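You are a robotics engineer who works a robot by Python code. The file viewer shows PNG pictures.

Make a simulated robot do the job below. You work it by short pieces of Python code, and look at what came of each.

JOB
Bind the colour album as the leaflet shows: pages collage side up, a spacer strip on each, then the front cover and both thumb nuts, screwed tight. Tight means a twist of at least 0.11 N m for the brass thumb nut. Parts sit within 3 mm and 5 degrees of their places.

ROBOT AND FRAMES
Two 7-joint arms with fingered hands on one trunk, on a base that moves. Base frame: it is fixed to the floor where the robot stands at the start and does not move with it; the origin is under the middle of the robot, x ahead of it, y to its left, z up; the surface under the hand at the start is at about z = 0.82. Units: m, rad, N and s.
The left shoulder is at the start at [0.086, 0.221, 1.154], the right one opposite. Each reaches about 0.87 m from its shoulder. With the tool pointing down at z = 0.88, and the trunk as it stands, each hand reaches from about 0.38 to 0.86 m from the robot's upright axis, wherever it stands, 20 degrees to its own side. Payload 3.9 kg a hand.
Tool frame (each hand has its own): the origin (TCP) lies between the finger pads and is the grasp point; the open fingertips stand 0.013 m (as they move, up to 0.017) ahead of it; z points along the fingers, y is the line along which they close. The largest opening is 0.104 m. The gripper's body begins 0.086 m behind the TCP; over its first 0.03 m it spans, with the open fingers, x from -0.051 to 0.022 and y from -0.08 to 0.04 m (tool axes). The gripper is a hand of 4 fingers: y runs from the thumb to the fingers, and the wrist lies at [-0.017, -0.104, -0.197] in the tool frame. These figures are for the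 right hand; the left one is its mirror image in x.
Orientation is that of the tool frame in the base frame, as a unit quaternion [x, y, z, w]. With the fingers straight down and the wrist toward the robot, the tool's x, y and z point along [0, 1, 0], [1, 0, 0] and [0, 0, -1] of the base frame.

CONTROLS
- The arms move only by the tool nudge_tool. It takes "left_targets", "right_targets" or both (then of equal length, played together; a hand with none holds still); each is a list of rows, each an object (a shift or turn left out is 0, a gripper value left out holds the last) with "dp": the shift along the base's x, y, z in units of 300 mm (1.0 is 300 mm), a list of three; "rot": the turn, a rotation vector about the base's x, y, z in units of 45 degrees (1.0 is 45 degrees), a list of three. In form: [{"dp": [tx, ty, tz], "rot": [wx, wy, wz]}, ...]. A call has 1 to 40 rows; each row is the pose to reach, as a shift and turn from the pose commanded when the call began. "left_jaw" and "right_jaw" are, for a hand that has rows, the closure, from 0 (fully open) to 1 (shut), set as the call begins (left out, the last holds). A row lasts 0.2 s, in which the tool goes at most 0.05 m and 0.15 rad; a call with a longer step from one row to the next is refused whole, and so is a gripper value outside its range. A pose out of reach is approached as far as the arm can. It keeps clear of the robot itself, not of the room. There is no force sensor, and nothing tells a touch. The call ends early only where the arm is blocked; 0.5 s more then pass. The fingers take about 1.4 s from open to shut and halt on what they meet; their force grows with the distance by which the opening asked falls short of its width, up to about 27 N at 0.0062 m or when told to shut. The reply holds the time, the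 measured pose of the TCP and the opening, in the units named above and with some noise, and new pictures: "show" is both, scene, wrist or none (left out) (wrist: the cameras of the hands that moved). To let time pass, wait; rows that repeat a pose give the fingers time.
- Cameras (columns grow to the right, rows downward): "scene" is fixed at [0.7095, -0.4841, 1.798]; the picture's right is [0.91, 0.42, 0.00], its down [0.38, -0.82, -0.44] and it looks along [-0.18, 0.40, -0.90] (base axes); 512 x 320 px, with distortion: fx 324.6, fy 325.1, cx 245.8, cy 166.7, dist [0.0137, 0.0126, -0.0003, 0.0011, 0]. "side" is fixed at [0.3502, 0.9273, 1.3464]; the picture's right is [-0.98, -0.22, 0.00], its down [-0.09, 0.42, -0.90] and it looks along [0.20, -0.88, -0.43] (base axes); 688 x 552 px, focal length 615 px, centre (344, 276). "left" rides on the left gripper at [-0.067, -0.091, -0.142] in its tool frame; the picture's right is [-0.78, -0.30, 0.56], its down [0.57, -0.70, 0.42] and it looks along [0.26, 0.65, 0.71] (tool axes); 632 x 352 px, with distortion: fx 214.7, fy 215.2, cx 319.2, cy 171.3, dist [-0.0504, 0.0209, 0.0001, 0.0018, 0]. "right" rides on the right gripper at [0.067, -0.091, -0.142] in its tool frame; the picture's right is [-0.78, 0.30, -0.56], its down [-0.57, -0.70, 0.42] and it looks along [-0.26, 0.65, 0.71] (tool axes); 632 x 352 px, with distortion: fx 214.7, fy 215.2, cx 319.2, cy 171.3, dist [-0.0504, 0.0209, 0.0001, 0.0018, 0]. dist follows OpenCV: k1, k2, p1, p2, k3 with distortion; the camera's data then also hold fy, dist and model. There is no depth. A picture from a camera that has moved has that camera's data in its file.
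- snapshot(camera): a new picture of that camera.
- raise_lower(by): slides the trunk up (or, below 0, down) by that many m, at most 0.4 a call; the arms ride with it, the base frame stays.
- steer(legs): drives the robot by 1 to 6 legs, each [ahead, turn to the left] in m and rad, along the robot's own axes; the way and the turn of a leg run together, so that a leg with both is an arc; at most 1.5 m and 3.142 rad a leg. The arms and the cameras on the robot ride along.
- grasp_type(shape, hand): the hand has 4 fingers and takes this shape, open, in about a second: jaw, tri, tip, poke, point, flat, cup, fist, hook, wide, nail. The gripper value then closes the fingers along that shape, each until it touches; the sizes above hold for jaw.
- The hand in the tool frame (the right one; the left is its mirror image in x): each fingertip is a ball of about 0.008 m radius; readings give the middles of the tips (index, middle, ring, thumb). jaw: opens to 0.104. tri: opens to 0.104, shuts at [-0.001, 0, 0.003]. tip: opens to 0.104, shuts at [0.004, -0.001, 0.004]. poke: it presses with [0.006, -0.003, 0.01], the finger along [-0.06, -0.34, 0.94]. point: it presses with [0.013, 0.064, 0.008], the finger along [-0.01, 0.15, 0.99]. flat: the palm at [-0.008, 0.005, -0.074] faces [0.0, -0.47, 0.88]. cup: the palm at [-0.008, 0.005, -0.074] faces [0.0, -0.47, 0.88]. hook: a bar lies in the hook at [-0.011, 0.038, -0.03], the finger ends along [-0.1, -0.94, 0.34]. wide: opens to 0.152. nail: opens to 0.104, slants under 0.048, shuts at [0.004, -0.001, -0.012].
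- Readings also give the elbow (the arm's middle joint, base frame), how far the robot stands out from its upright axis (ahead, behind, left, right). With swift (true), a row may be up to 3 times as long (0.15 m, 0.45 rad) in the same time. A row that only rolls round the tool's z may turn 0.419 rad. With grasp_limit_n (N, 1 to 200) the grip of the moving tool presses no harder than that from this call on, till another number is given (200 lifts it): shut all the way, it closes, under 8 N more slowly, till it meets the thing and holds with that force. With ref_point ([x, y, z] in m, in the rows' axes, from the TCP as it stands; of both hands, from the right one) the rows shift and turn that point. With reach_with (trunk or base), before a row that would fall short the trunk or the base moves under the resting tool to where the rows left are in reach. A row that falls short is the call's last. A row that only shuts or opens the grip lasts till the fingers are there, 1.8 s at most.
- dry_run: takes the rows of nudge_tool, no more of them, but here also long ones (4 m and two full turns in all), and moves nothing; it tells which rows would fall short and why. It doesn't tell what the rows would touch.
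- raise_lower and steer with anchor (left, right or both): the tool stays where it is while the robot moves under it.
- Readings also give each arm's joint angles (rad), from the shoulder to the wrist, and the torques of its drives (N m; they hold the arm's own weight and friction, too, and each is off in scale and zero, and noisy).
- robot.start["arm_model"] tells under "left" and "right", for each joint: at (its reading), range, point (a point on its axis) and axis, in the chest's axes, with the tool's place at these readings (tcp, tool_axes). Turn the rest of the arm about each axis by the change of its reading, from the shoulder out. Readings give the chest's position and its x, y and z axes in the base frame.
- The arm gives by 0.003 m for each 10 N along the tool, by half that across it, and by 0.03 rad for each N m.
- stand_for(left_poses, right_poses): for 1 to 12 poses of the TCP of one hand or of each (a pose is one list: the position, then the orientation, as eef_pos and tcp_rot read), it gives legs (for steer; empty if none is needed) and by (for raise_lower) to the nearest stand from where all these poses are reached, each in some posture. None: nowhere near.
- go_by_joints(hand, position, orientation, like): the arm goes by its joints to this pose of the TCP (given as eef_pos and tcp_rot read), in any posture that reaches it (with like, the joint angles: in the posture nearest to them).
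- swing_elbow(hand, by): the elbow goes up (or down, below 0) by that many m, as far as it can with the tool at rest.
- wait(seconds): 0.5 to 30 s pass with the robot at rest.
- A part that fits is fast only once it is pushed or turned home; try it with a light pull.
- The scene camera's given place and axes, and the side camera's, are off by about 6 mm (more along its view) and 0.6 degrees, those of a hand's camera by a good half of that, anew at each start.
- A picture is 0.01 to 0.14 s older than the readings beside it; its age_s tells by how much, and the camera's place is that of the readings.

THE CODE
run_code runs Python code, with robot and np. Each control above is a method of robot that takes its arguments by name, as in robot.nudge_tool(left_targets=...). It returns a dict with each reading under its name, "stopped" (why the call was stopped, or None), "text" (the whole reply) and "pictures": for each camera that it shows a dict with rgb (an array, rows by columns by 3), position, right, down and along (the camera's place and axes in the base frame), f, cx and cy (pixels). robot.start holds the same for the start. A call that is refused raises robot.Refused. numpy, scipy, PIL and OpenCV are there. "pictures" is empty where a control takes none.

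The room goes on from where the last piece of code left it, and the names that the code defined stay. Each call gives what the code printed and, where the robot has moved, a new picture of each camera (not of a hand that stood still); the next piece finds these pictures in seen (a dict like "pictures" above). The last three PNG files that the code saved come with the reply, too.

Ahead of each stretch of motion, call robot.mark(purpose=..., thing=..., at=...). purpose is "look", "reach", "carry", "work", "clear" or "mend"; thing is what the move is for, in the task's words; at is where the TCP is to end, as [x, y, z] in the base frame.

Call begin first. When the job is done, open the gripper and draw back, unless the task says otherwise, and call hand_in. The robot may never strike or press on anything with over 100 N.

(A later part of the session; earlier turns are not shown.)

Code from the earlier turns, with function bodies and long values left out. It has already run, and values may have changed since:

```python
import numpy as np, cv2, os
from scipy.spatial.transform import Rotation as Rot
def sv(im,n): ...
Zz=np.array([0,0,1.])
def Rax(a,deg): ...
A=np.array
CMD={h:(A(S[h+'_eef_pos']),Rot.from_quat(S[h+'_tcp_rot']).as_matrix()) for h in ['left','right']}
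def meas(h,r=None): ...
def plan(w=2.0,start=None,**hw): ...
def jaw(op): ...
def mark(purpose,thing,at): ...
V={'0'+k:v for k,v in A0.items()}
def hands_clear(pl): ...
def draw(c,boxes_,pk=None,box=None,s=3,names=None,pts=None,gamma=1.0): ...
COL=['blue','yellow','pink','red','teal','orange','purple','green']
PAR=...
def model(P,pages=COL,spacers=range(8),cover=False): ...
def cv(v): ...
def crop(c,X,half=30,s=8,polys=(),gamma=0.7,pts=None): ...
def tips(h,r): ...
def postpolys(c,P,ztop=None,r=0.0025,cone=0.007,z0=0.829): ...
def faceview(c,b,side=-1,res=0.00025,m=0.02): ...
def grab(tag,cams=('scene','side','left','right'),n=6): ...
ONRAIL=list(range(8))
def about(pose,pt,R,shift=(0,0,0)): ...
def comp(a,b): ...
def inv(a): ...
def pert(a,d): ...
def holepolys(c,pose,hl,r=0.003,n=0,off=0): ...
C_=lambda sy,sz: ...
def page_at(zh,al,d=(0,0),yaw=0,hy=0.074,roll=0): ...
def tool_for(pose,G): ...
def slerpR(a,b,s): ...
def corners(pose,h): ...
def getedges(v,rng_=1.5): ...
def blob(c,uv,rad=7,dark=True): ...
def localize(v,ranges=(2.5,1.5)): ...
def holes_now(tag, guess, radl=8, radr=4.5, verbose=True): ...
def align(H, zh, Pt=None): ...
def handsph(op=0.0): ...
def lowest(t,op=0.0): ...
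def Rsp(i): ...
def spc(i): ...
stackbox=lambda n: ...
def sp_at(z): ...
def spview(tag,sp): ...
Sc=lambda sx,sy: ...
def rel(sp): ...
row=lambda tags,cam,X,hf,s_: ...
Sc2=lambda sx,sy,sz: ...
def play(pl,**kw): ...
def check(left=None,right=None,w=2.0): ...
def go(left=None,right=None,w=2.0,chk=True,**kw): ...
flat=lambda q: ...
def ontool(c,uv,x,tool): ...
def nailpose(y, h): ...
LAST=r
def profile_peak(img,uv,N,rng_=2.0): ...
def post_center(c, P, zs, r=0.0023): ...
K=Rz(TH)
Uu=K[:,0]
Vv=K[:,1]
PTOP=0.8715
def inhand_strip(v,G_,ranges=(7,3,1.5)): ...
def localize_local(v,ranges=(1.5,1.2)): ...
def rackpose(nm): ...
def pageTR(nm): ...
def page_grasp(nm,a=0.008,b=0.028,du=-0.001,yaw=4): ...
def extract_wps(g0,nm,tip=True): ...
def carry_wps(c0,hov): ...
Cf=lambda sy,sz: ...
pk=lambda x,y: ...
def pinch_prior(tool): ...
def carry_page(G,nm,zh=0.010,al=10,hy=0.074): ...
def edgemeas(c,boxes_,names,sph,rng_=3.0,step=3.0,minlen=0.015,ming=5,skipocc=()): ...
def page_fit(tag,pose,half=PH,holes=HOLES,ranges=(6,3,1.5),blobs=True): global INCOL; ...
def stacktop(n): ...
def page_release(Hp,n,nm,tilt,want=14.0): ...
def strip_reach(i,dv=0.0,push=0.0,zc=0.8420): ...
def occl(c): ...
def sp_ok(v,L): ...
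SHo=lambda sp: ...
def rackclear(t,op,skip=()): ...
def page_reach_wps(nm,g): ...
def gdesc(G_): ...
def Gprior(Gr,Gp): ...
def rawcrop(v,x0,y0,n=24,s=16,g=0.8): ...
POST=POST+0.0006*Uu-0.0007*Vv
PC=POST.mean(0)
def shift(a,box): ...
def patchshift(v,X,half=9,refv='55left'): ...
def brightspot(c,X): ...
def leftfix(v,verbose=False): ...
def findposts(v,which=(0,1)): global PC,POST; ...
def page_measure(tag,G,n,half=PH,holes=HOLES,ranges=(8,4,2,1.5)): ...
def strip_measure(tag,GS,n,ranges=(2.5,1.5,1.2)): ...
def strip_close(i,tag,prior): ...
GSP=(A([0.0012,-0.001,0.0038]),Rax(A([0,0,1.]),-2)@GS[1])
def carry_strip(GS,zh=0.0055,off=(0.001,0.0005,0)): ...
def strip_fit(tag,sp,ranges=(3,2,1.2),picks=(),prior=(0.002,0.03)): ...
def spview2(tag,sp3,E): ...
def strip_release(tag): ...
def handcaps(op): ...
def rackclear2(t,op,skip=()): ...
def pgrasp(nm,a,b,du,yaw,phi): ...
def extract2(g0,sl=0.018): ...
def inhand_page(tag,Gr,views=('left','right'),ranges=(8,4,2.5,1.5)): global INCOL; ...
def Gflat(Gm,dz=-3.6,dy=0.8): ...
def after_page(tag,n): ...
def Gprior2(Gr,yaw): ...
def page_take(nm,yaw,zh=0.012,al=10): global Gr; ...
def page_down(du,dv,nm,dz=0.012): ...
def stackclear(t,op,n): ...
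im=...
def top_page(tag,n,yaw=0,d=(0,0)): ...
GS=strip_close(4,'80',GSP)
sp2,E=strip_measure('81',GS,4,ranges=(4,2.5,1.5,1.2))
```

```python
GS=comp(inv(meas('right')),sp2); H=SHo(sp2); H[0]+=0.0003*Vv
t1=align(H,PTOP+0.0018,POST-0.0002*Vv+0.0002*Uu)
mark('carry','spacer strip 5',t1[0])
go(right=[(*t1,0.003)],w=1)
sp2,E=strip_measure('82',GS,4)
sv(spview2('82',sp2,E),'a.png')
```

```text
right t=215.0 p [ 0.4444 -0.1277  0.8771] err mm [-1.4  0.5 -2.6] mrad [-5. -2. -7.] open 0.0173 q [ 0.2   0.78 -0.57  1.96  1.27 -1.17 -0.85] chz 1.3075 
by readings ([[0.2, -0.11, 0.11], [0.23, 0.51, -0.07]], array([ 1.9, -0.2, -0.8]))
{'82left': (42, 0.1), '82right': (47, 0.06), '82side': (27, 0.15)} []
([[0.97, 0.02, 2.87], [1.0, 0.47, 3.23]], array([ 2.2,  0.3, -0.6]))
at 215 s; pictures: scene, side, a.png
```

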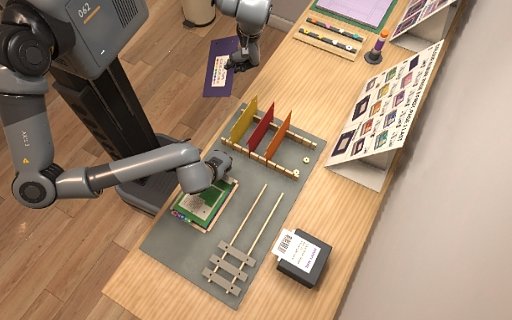

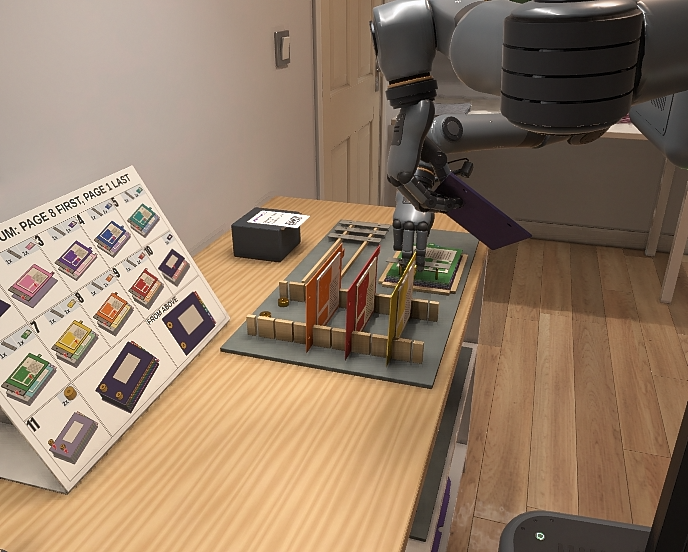

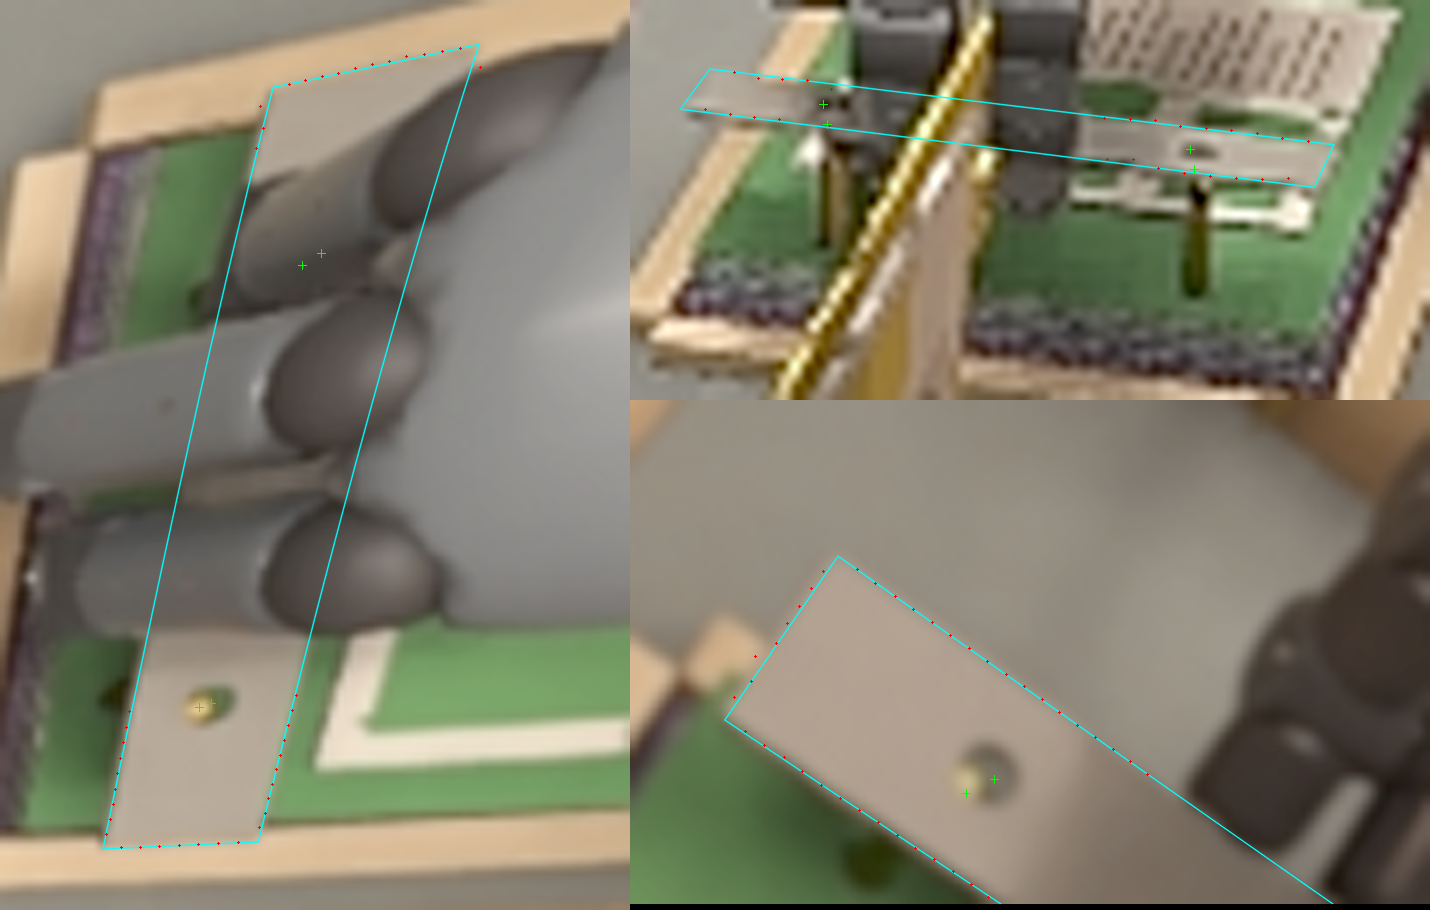

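```python
def strip_down(du,dv,dz,yaw=0):
    c0=CMD['right']; t=about(c0,c0[0],Rax(Zz,yaw),du*Uu+dv*Vv)
    mark('carry','spacer strip',t[0]-dz*Zz)
    go(right=[(t[0]-0.001*Zz,t[1],0.002),(t[0]-dz*Zz,t[1],0.003)],w=1)
GS=comp(inv(meas('right')),sp2)
strip_down(-0.0009,-0.0001,0.0056,0.15)
sp2,E=strip_measure('83',GS,4)
sv(spview2('83',sp2,E),'a.png')
```

```text
right t=216.0 p [ 0.4439 -0.1284  0.8724] err mm [-1.  -0.2 -1.7] mrad [-1. -4.  2.] open 0.0173 q [ 0.2   0.78 -0.58  1.94  1.27 -1.16 -0.87] chz 1.3075 
by readings ([[0.56, -0.29, -1.77], [0.59, -0.68, -1.55]], array([2.4, 0.2, 0. ]))
{'83left': (41, 0.1), '83right': (47, 0.07), '83side': (28, 0.21)} []
([[0.16, 0.7, -2.5], [0.19, 0.54, -2.01]], array([ 2.3,  0.4, -0.2]))
at 216 s; pictures: scene, right, side, a.png
```

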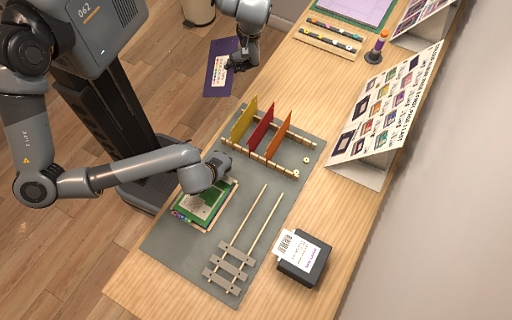

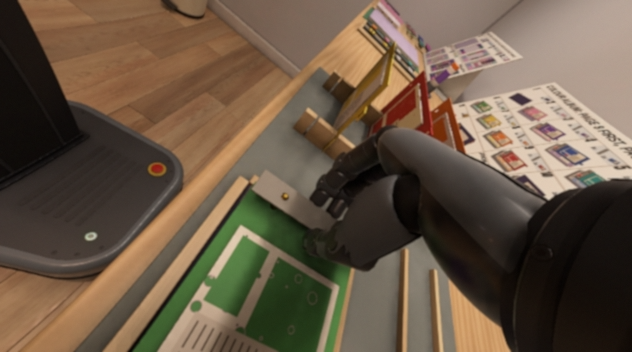

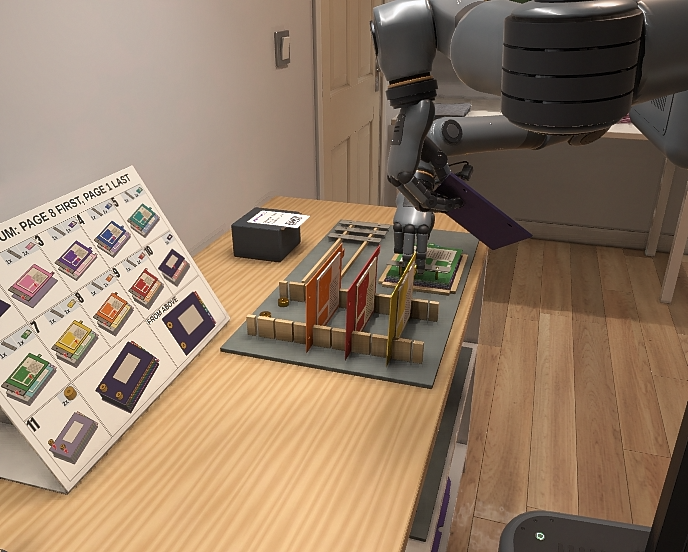

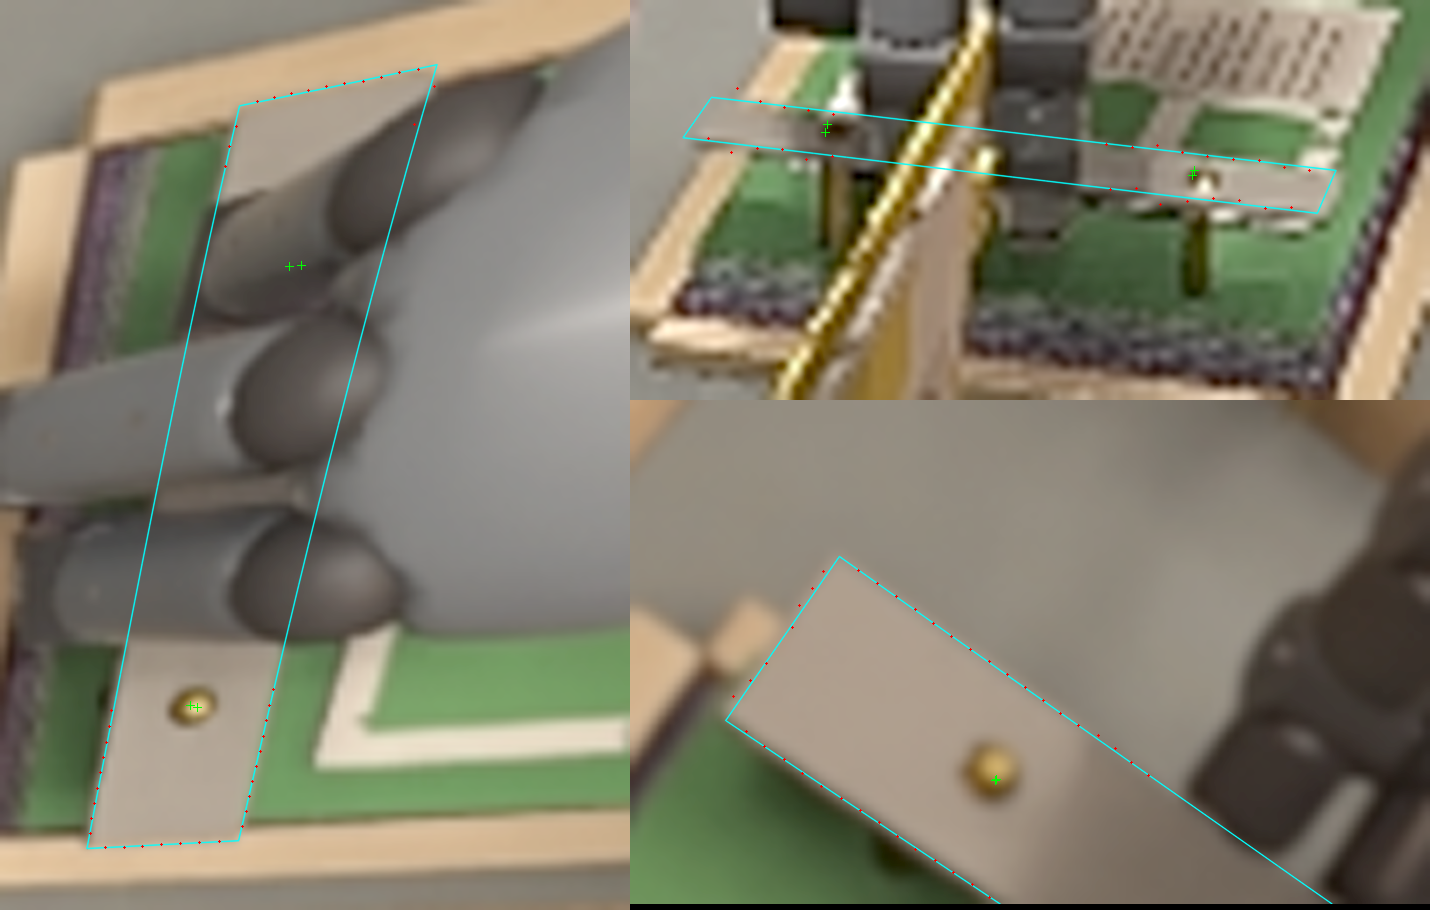

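```python
sv(strip_release('84'),'a.png')
```

```text
right t=217.8 p [ 0.4439 -0.1288  0.8724] err mm [-1.  -0.6 -1.7] mrad [-1. -4. -0.] open 0.0337 q [ 0.2   0.78 -0.58  1.94  1.27 -1.16 -0.87] chz 1.3075
at 218 s; pictures: scene, right, side, a.png
```

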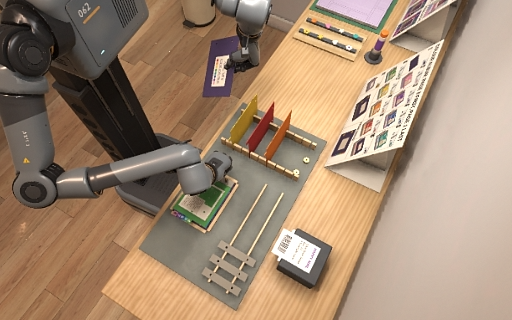

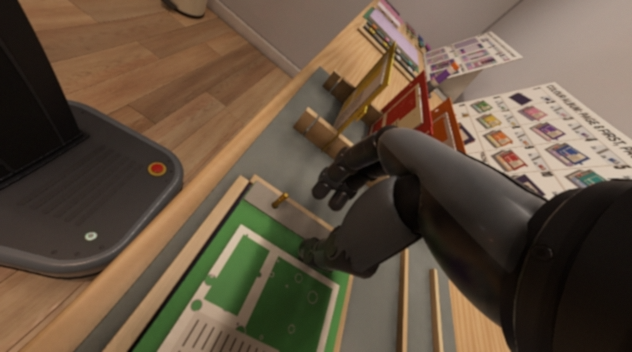

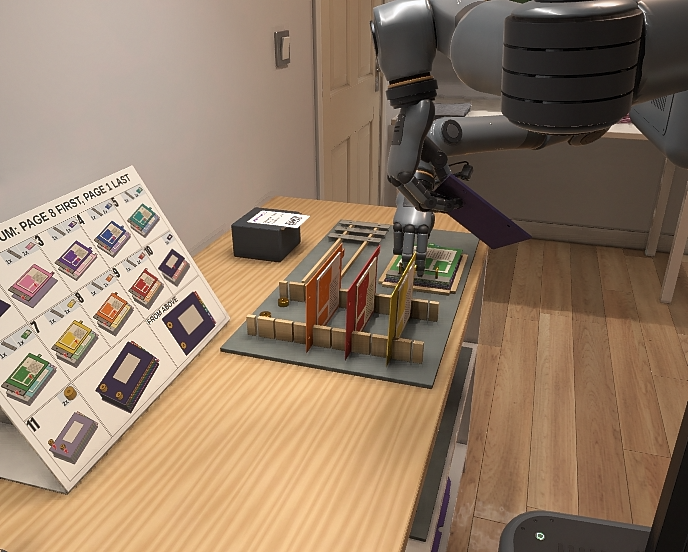

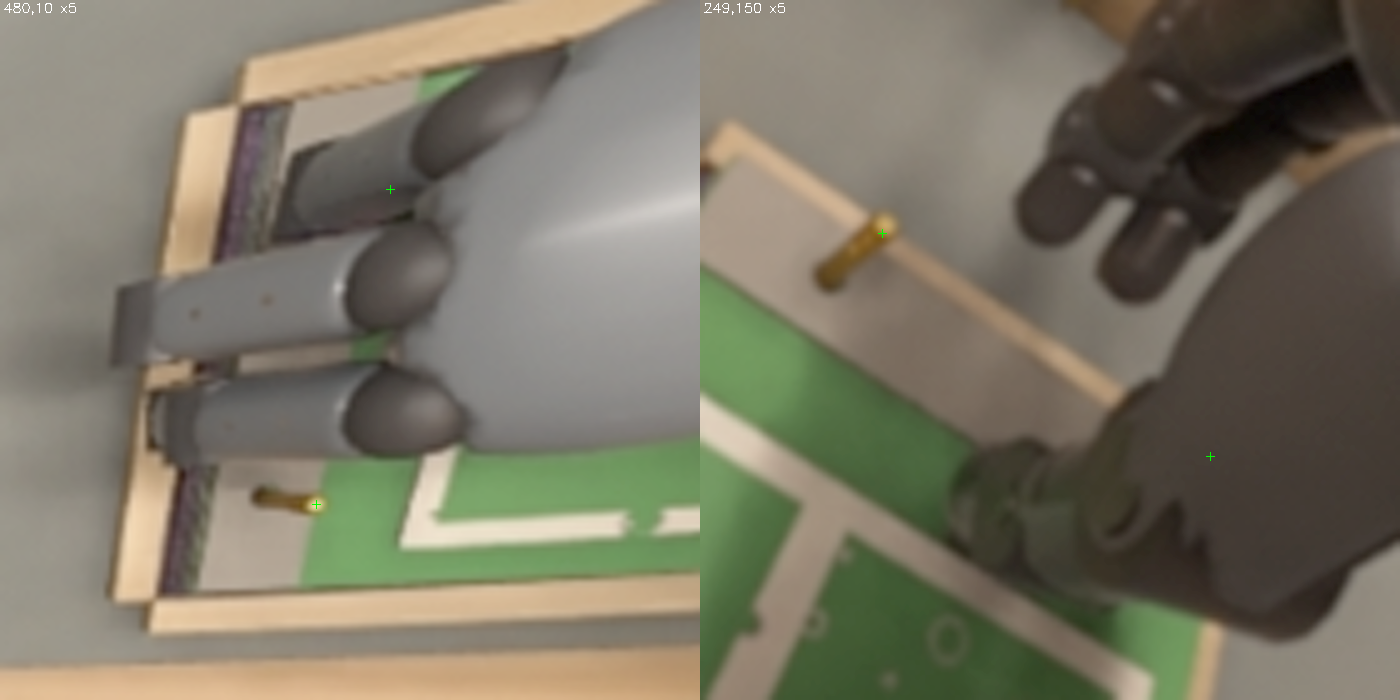

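```python
for n,nm in ((5,'yellow'),(6,'orange'),(7,'red')):
    for b in (0.022,0.028,0.06):
        g=pgrasp(nm,0.0095,b,-0.001,2.5,35); Gr_=comp(inv(g),rackpose(nm)); Gt=Gprior2(Gr_,2.5)
        print(nm,b,[(al,stackclear(tool_for(page_at(PTOP-0.012,al),Gt),0,n)) for al in (8,10,12,14,16)])
```

```text
yellow 0.022 [(8, 0.0), (10, 4.8), (12, 9.6), (14, 14.5), (16, 19.5)]
yellow 0.028 [(8, 0.0), (10, 4.8), (12, 9.6), (14, 14.5), (16, 19.5)]
yellow 0.06 [(8, -6.2), (10, -1.7), (12, 3.5), (14, 8.9), (16, 14.7)]
orange 0.022 [(8, -2.6), (10, 1.3), (12, 5.6), (14, 10.3), (16, 15.4)]
orange 0.028 [(8, -6.5), (10, -2.6), (12, 2.1), (14, 7.5), (16, 12.9)]
orange 0.06 [(8, -6.2), (10, -1.7), (12, 3.5), (14, 8.2), (16, 13.2)]
red 0.022 [(8, -10.1), (10, -6.6), (12, -2.5), (14, 2.9), (16, 8.2)]
red 0.028 [(8, -10.1), (10, -6.6), (12, -2.5), (14, 2.9), (16, 8.2)]
red 0.06 [(8, -6.2), (10, -1.7), (12, 3.5), (14, 8.2), (16, 13.2)]
at 218 s; pictures: none, as the robot has not moved
```

```python
def page_reach(nm,b,du,phi=35,yaw=2.5,a=0.0095,op=0.014,al=12,tag=None):
    g=pgrasp(nm,a,b,du,yaw,phi); c0=CMD['right']; hi=0.014 if b<0.04 else 0.035
    Rw=[(c0[0]+0.028*Zz,c0[1],0.025),(g[0]-0.085*Vv+hi*Zz-0.02*Uu,g[1]),(g[0]-0.038*Vv+0.001*Zz,g[1],0.03),(*g,0.012)]
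    pl=plan(right=Rw); a1=min(rackclear(t,0.02,skip=COL)[1] for t in pl['right']); a2=min([min([v for k,v in rackclear2(t,op,(nm,)).items() if k!='zmin']+[99]) for t in pl['right']]); a3=min(rackclear2(t,op)[nm] for t in pl['right'][:-6])
    print('posts',a1,'others',a2,'own, early',a3,'hands',hands_clear(pl).min()); assert a1>8 and a2>2 and a3>5
    ex=extract_wps(g,nm,False); Gt=Gprior2(comp(inv(g),rackpose(nm)),yaw); hov=tool_for(page_at(PTOP+0.012,al),Gt)
    check(right=Rw+ex+carry_wps(ex[-1],hov)+[(hov[0]-0.024*Zz,hov[1])])
    mark('reach',nm+' page',g[0]); go(right=Rw,rjaw=jaw(op))
    print((meas('right')[0]-pageTR(nm))@K*1e3,(tips('right',LAST)-pageTR(nm))@K*1e3)
    grab(tag,('left','right'),3)
    sv(np.hstack([crop(cv(tag+'left'),g[0],70,5),crop(cv(tag+'right'),g[0],70,5)]),'a.png')
page_reach('yellow',0.028,-0.0015,tag='85')
```

```text
posts 12.4 others 14.4 own, early 41.6 hands 0.099
right t=222.6 p [ 0.4415 -0.0018  0.9177] err mm [ 0.6  0.1 -0.1] mrad [-1.  4. -4.] open 0.0124 q [-0.36  0.22 -0.56  2.09  0.32 -0.6   0.83] chz 1.3065 
[ -0.9438   9.6809 -28.1   ] [[ 14.939   17.1265 -24.4942]
 [ 12.2537   5.8997 -39.2508]
 [-11.0961 -50.8964 -20.4491]
 [-16.5285  12.6231 -29.9575]]
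at 223 s; pictures: scene, right, side, a.png
```

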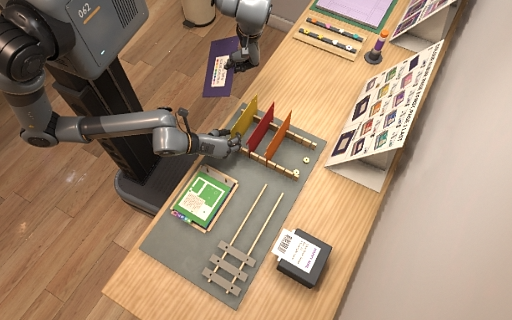

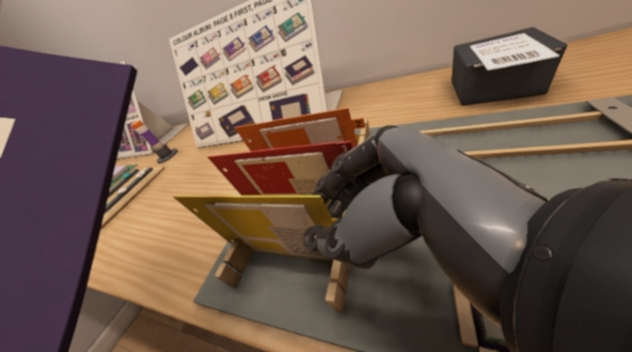

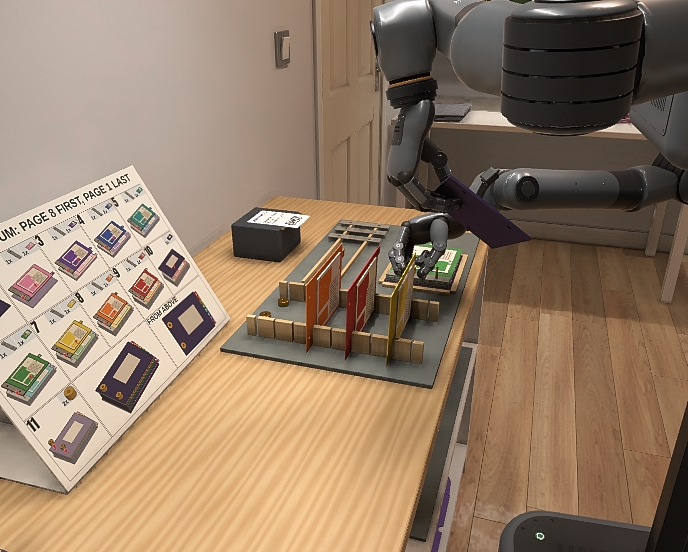

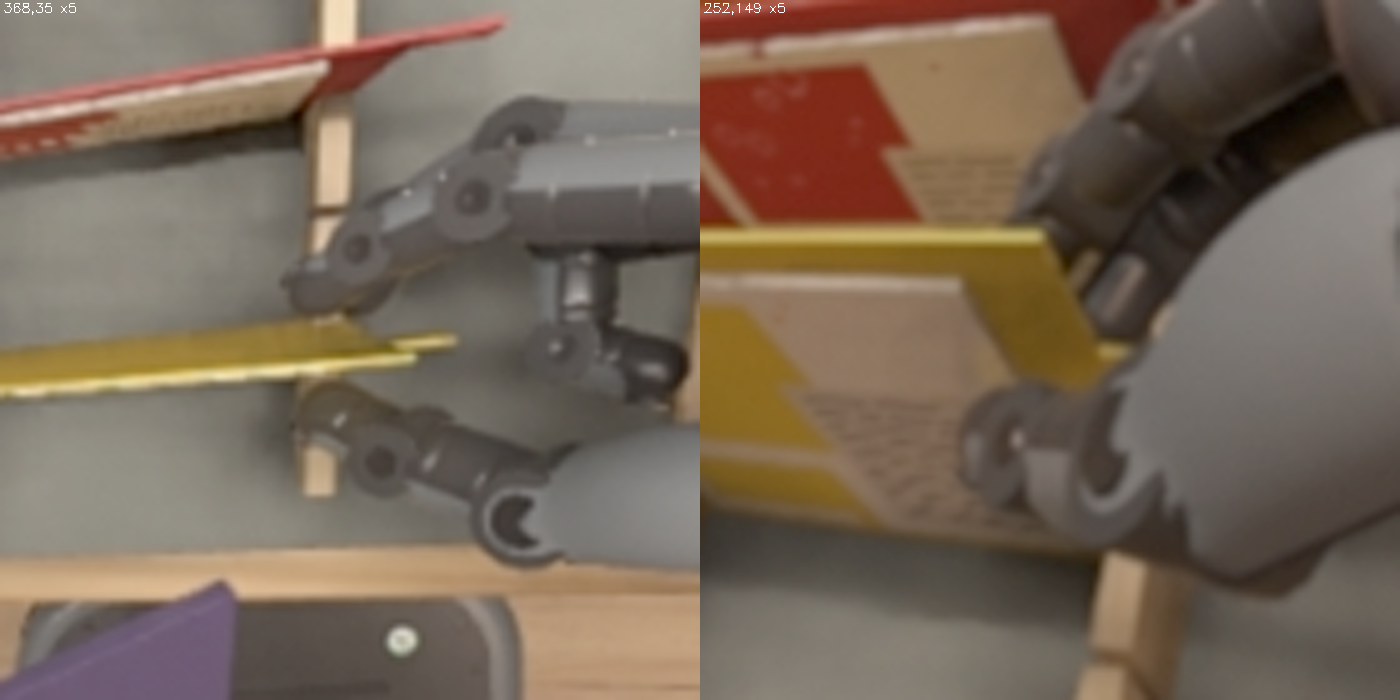

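```python
def Gprior2(Gr,yaw):
    R=Gr[1]@Rot.from_rotvec(np.radians([-1.5,3.0,-4.5-(yaw-4)])).as_matrix(); t=inv(Gr)[0].copy(); t[0]=0.002; t[2]-=0.004; t[1]+=0.001
    return (-R@t,R)
G=page_take('yellow',2.5,zh=0.012,al=12)
p2,Hp,im=page_measure('86',G,5,ranges=(10,6,3,1.5)); sv(im,'a.png'); print(gdesc(G),gdesc(comp(inv(meas('right')),p2)))
ks=['38left','49left','60left','69left','79left','86left']
sv(np.vstack([np.hstack([V[k]['rgb'][130:352,200:500] for k in ks[:3]]),np.hstack([V[k]['rgb'][130:352,200:500] for k in ks[3:]])]),'b.png')
```

```text
right t=224.1 p [ 0.4417 -0.0017  0.9178] err mm [0.8 0.2 0. ] mrad [ 1.  3. -1.] open 0.0 q [-0.36  0.22 -0.56  2.09  0.32 -0.6   0.82] chz 1.3066 
to other pages 0.055 hands 0.071 page-left 0.052
right t=229.4 p [ 0.4584 -0.2768  0.9109] err mm [-0.1 -0.1 -1.4] mrad [-4.  4.  5.] open 0.0 q [ 0.37  0.88 -0.41  1.38  1.64 -1.74  1.34] chz 1.3066 
{'86right': (123, 0.14), '86left': (82, 0.09)} []
edges: holes rel posts [[-4.08, 0.34, 5.7], [-4.03, -1.48, 7.05]] tilt 13.4
(array([  2., -74.,  28.]), array([-1.5,  3. , -3. ])) (array([  1. , -75.2,  28.3]), array([-2.6,  3.7, -4.1]))
at 229 s; pictures: scene, right, side, a.png, b.png
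```

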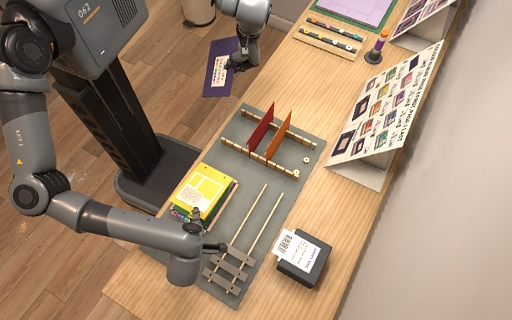

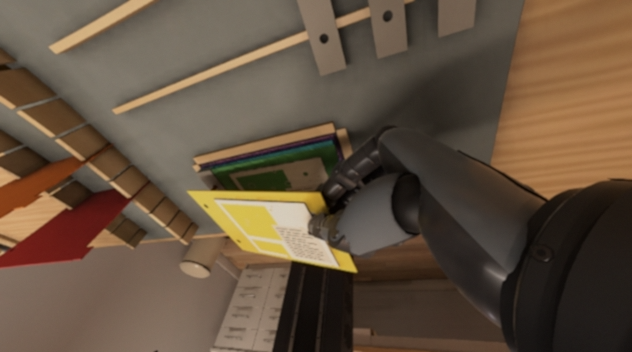

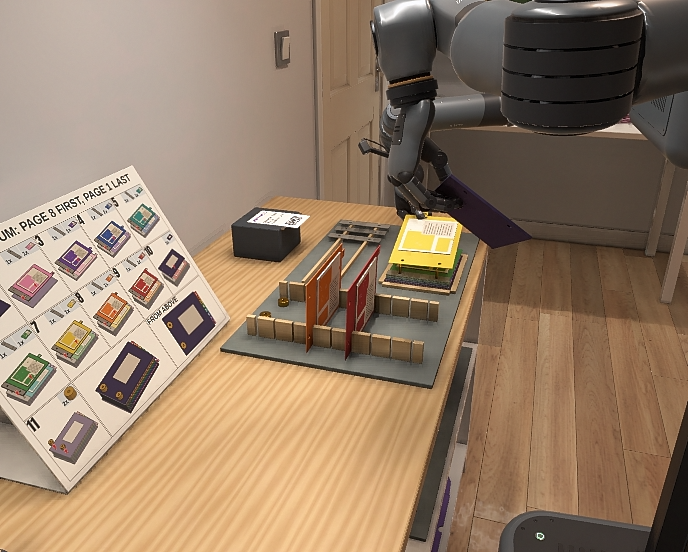

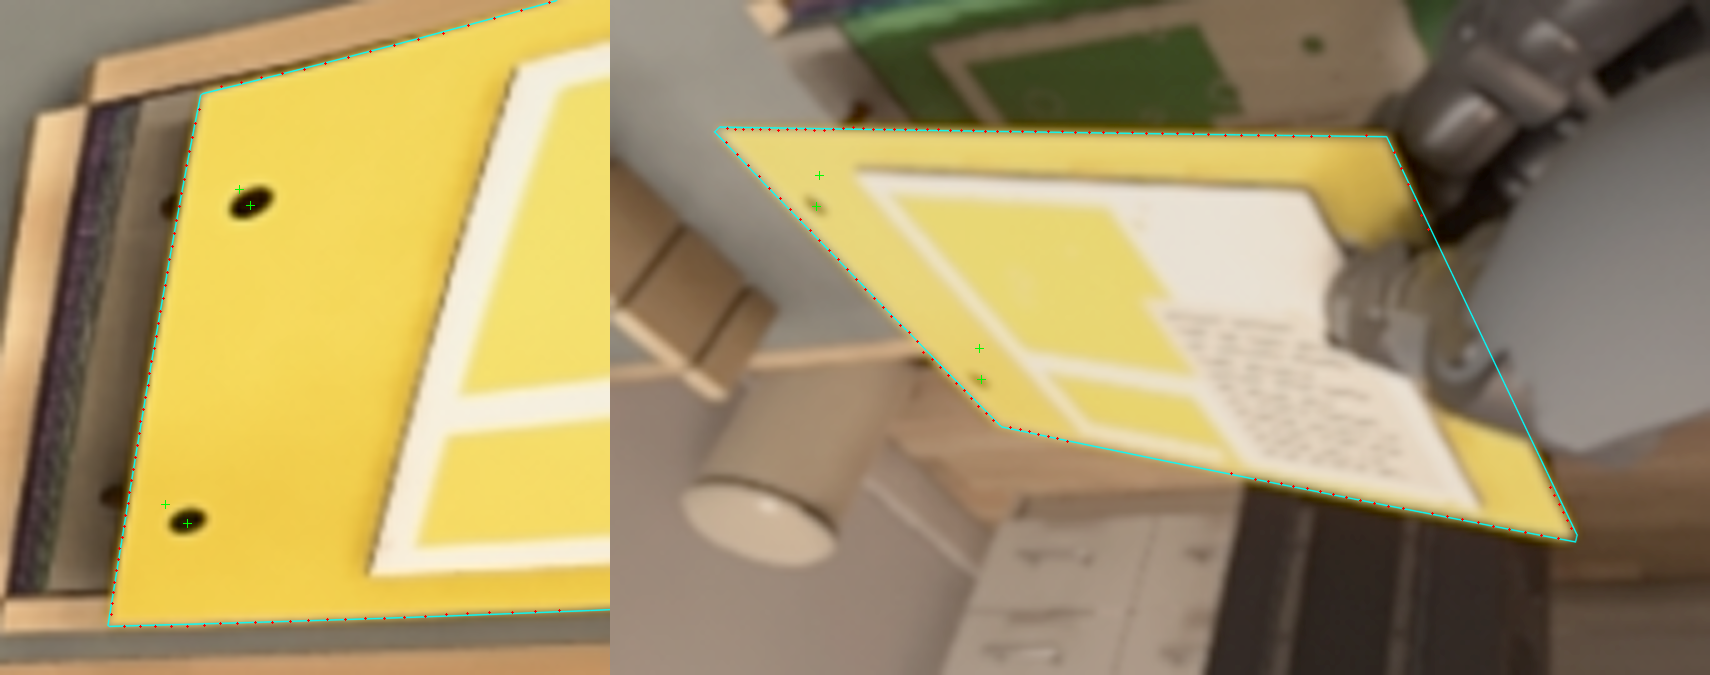

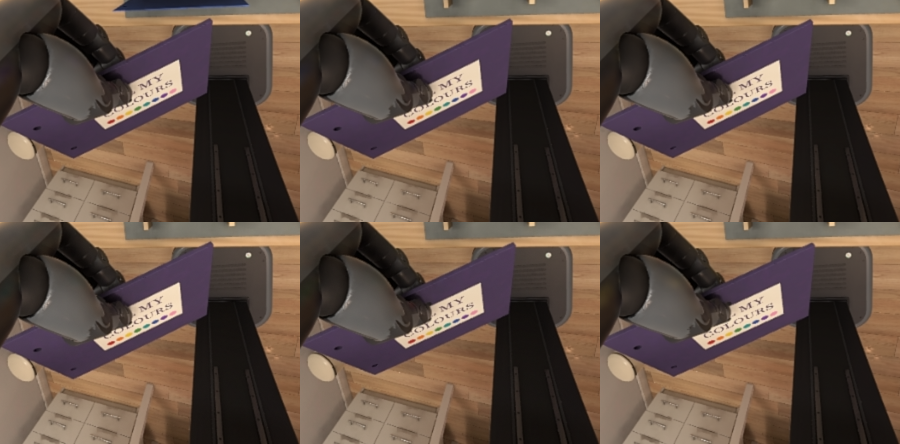

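```python
def page_align(Hp,p2,tilt,zh=0.0035,dU=0.0,dV=-0.0004):
    t=align(Hp,PTOP+zh,POST+dV*Vv+dU*Uu); cur=np.degrees(np.arcsin(-p2[1][2,1]))
    return about(t,A([PC[0],PC[1],PTOP+zh]),Rax(Uu,-(tilt-cur)))
G=comp(inv(meas('right')),p2)
t1=page_align(Hp,p2,12.5,dU=-0.0004)
mark('carry','yellow page',t1[0])
go(right=[(*t1,0.005)],w=1)
p2,Hp,im=page_measure('87',G,5,ranges=(5,3,1.5)); sv(im,'a.png')
```

```text
right t=230.2 p [ 0.4559 -0.2774  0.9057] err mm [-1.7  0.4 -2.1] mrad [ 1.  9. -4.] open 0.0 q [ 0.34  0.88 -0.39  1.39  1.64 -1.71  1.34] chz 1.3066 
{'87right': (121, 0.12), '87left': (81, 0.07)} []
edges: holes rel posts [[0.2, -1.02, 3.19], [0.23, -0.69, 3.25]] tilt 12.5
at 230 s; pictures: scene, right, side, a.png
```

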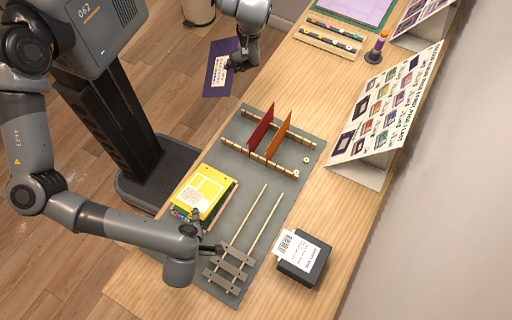

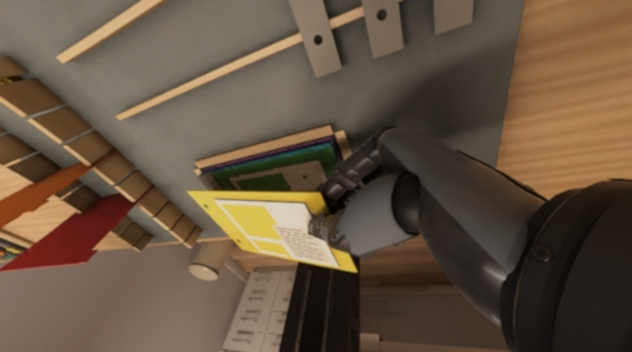

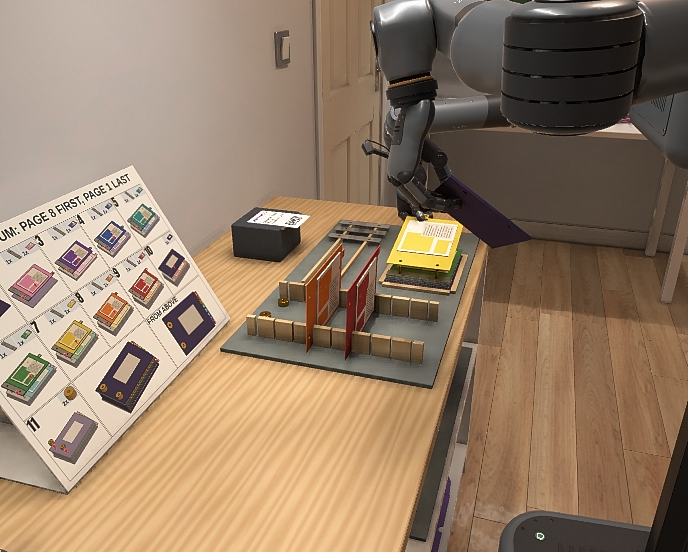

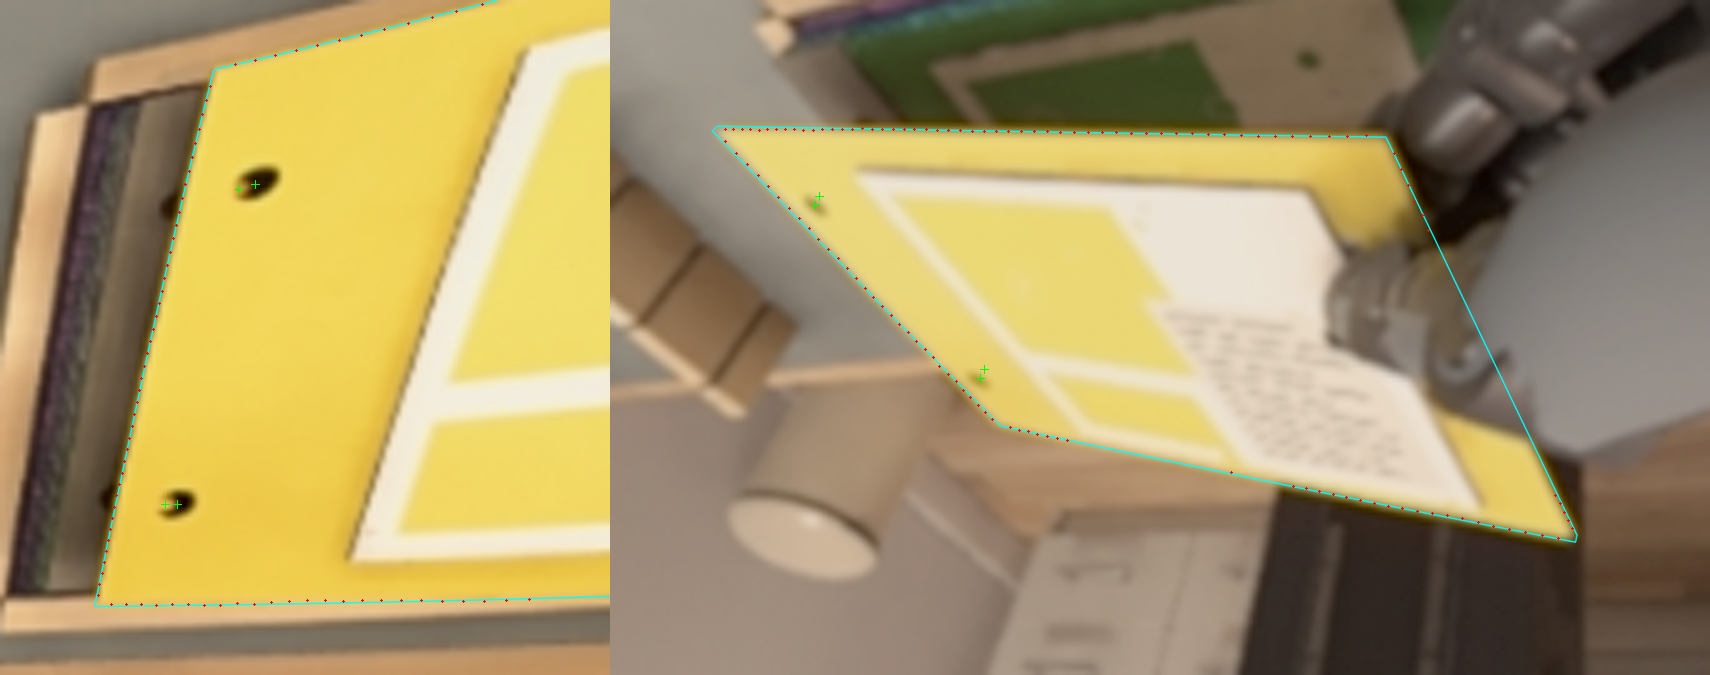

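```python
G=comp(inv(meas('right')),p2); Gyellow=G
page_down(-0.0003,0.0004,'yellow page',0.014)
p2,Hp,im=page_measure('88',G,5,ranges=(12,7,3,1.5)); sv(im,'a.png'); print(stackclear(meas('right'),0,5))
```

```text
right t=231.6 p [ 0.4572 -0.2775  0.8903] err mm [-0.2 -0.2 -2.5] mrad [ 1.  7. -5.] open 0.0 q [ 0.35  0.86 -0.41  1.34  1.62 -1.7   1.31] chz 1.3066 
{'88right': (120, 0.1), '88left': (87, 0.11)} []
edges: holes rel posts [[0.33, 0.12, -10.35], [0.35, 0.51, -10.21]] tilt 12.2
10.5
at 232 s; pictures: scene, right, side, a.png
```

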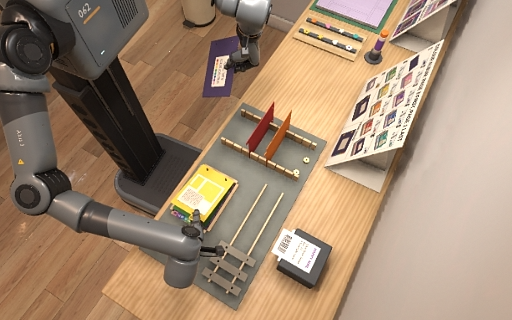

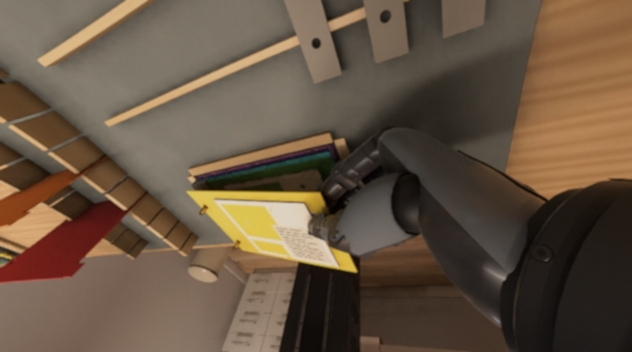

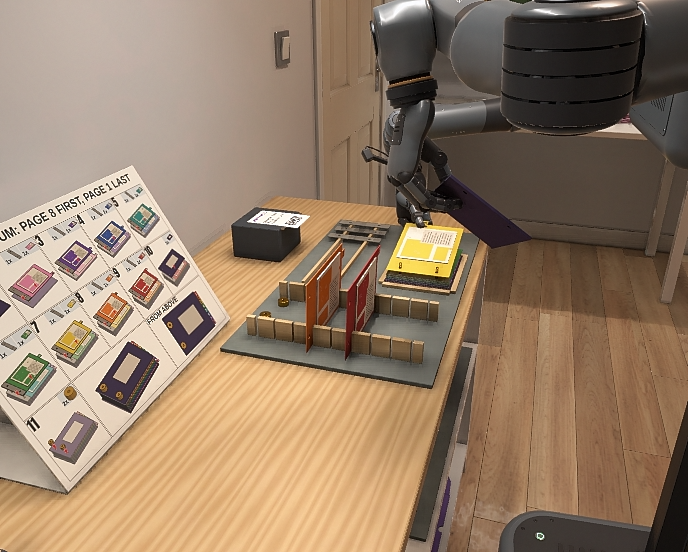

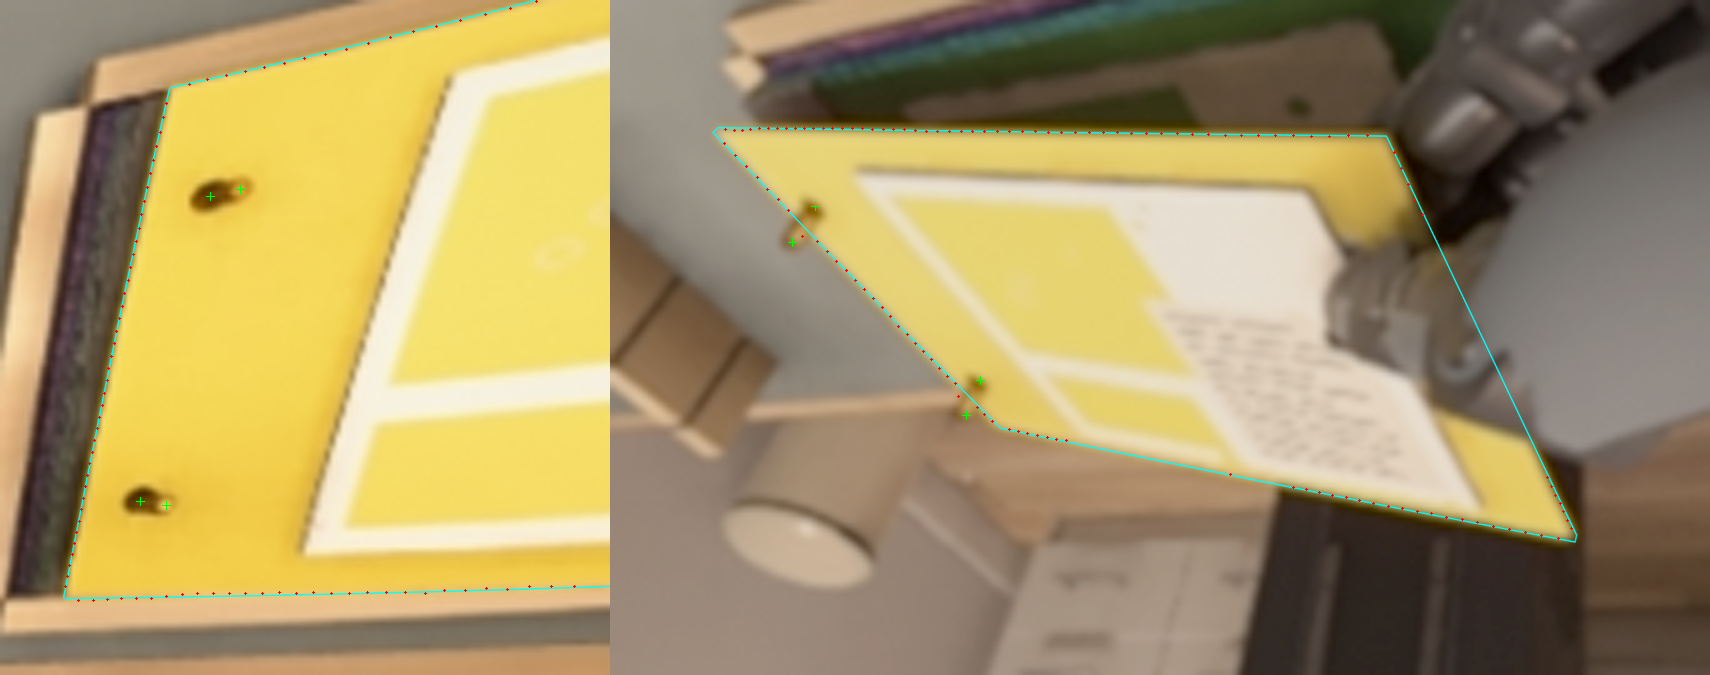

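```python
def page_release(Hp,n,nm,tilt,want=13.0,zmin=None):
    c0=CMD['right']; m0=Hp.mean(0); rot=-max(0,want-tilt); dz=A(meas('right')[0])-c0[0]
    zh=min(stacktop(n)+0.005,m0[2]) if zmin is None else zmin
    for k in range(30):
        low=about(c0,m0,Rax(Uu,rot),A([*(PC-m0)[:2],zh-m0[2]])*[0.7,0.7,1])
        out1=(low[0]-0.022*Vv+[0,0,-0.004],Rax(Uu,-10)@low[1]); out2=(low[0]-0.047*Vv+[0,0,0.001],Rax(Uu,-13)@low[1])
        cl=[stackclear((t[0]+dz,t[1]),0.012,n) for t in (low,out1,out2)]
        if min(cl)>2.5 or zh>=m0[2]: break
        zh+=0.001
    print('holes from %.4f to %.4f clear'%(m0[2],zh),cl)
    check(right=[low,out1,out2])
    mark('carry',nm,low[0]); go(right=[(*low,0.006,0.04)],w=1,chk=False)
    mark('clear',nm,out2[0]); play({'right':[CMD['right']]},rjaw=jaw(0.012),quiet=True)
    go(right=[(*out1,0.008,0.06),(*out2,0.015)],w=1.2,chk=False)
page_release(Hp,5,'yellow page',12.2)
def after_page(tag,n):
    grab(tag,('left','right','side'),3); findposts(tag+'left'); V[tag+'right']['occ']={'stack':stackbox(n+1)}; localize(tag+'right')
    c=cv(tag+'right'); B=model(PAR,[],ONRAIL)
    sv(np.hstack([crop(cv(tag+'left'),PC,70,5,pts=POST),draw(c,{k:B[k] for k in B if k[0]=='s' and k[1].isdigit()},None,box=(60,0,460,350),s=2,pts=POST)]),'a.png')
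after_page('89',5)
```

```text
holes from 0.8612 to 0.8545 clear [2.7, 10.2, 23.6]
right t=232.7 p [ 0.4562 -0.2772  0.8853] err mm [-0.9 -0.1 -2.8] mrad [-4. -1. -1.] open 0.0 q [ 0.34  0.86 -0.42  1.35  1.61 -1.68  1.31] chz 1.3066 
right t=236.0 p [ 0.4522 -0.3235  0.8892] err mm [-0.7  0.4  0.1] mrad [-2.  1. -3.] open 0.0121 q [ 0.34  0.95 -0.46  1.42  1.49 -1.7   1.41] chz 1.3066 
posts rel first [[1.3, -3.51], [-0.35, -3.39]] span 71.6
NOT updated
at 236 s; pictures: scene, right, side, a.png
```

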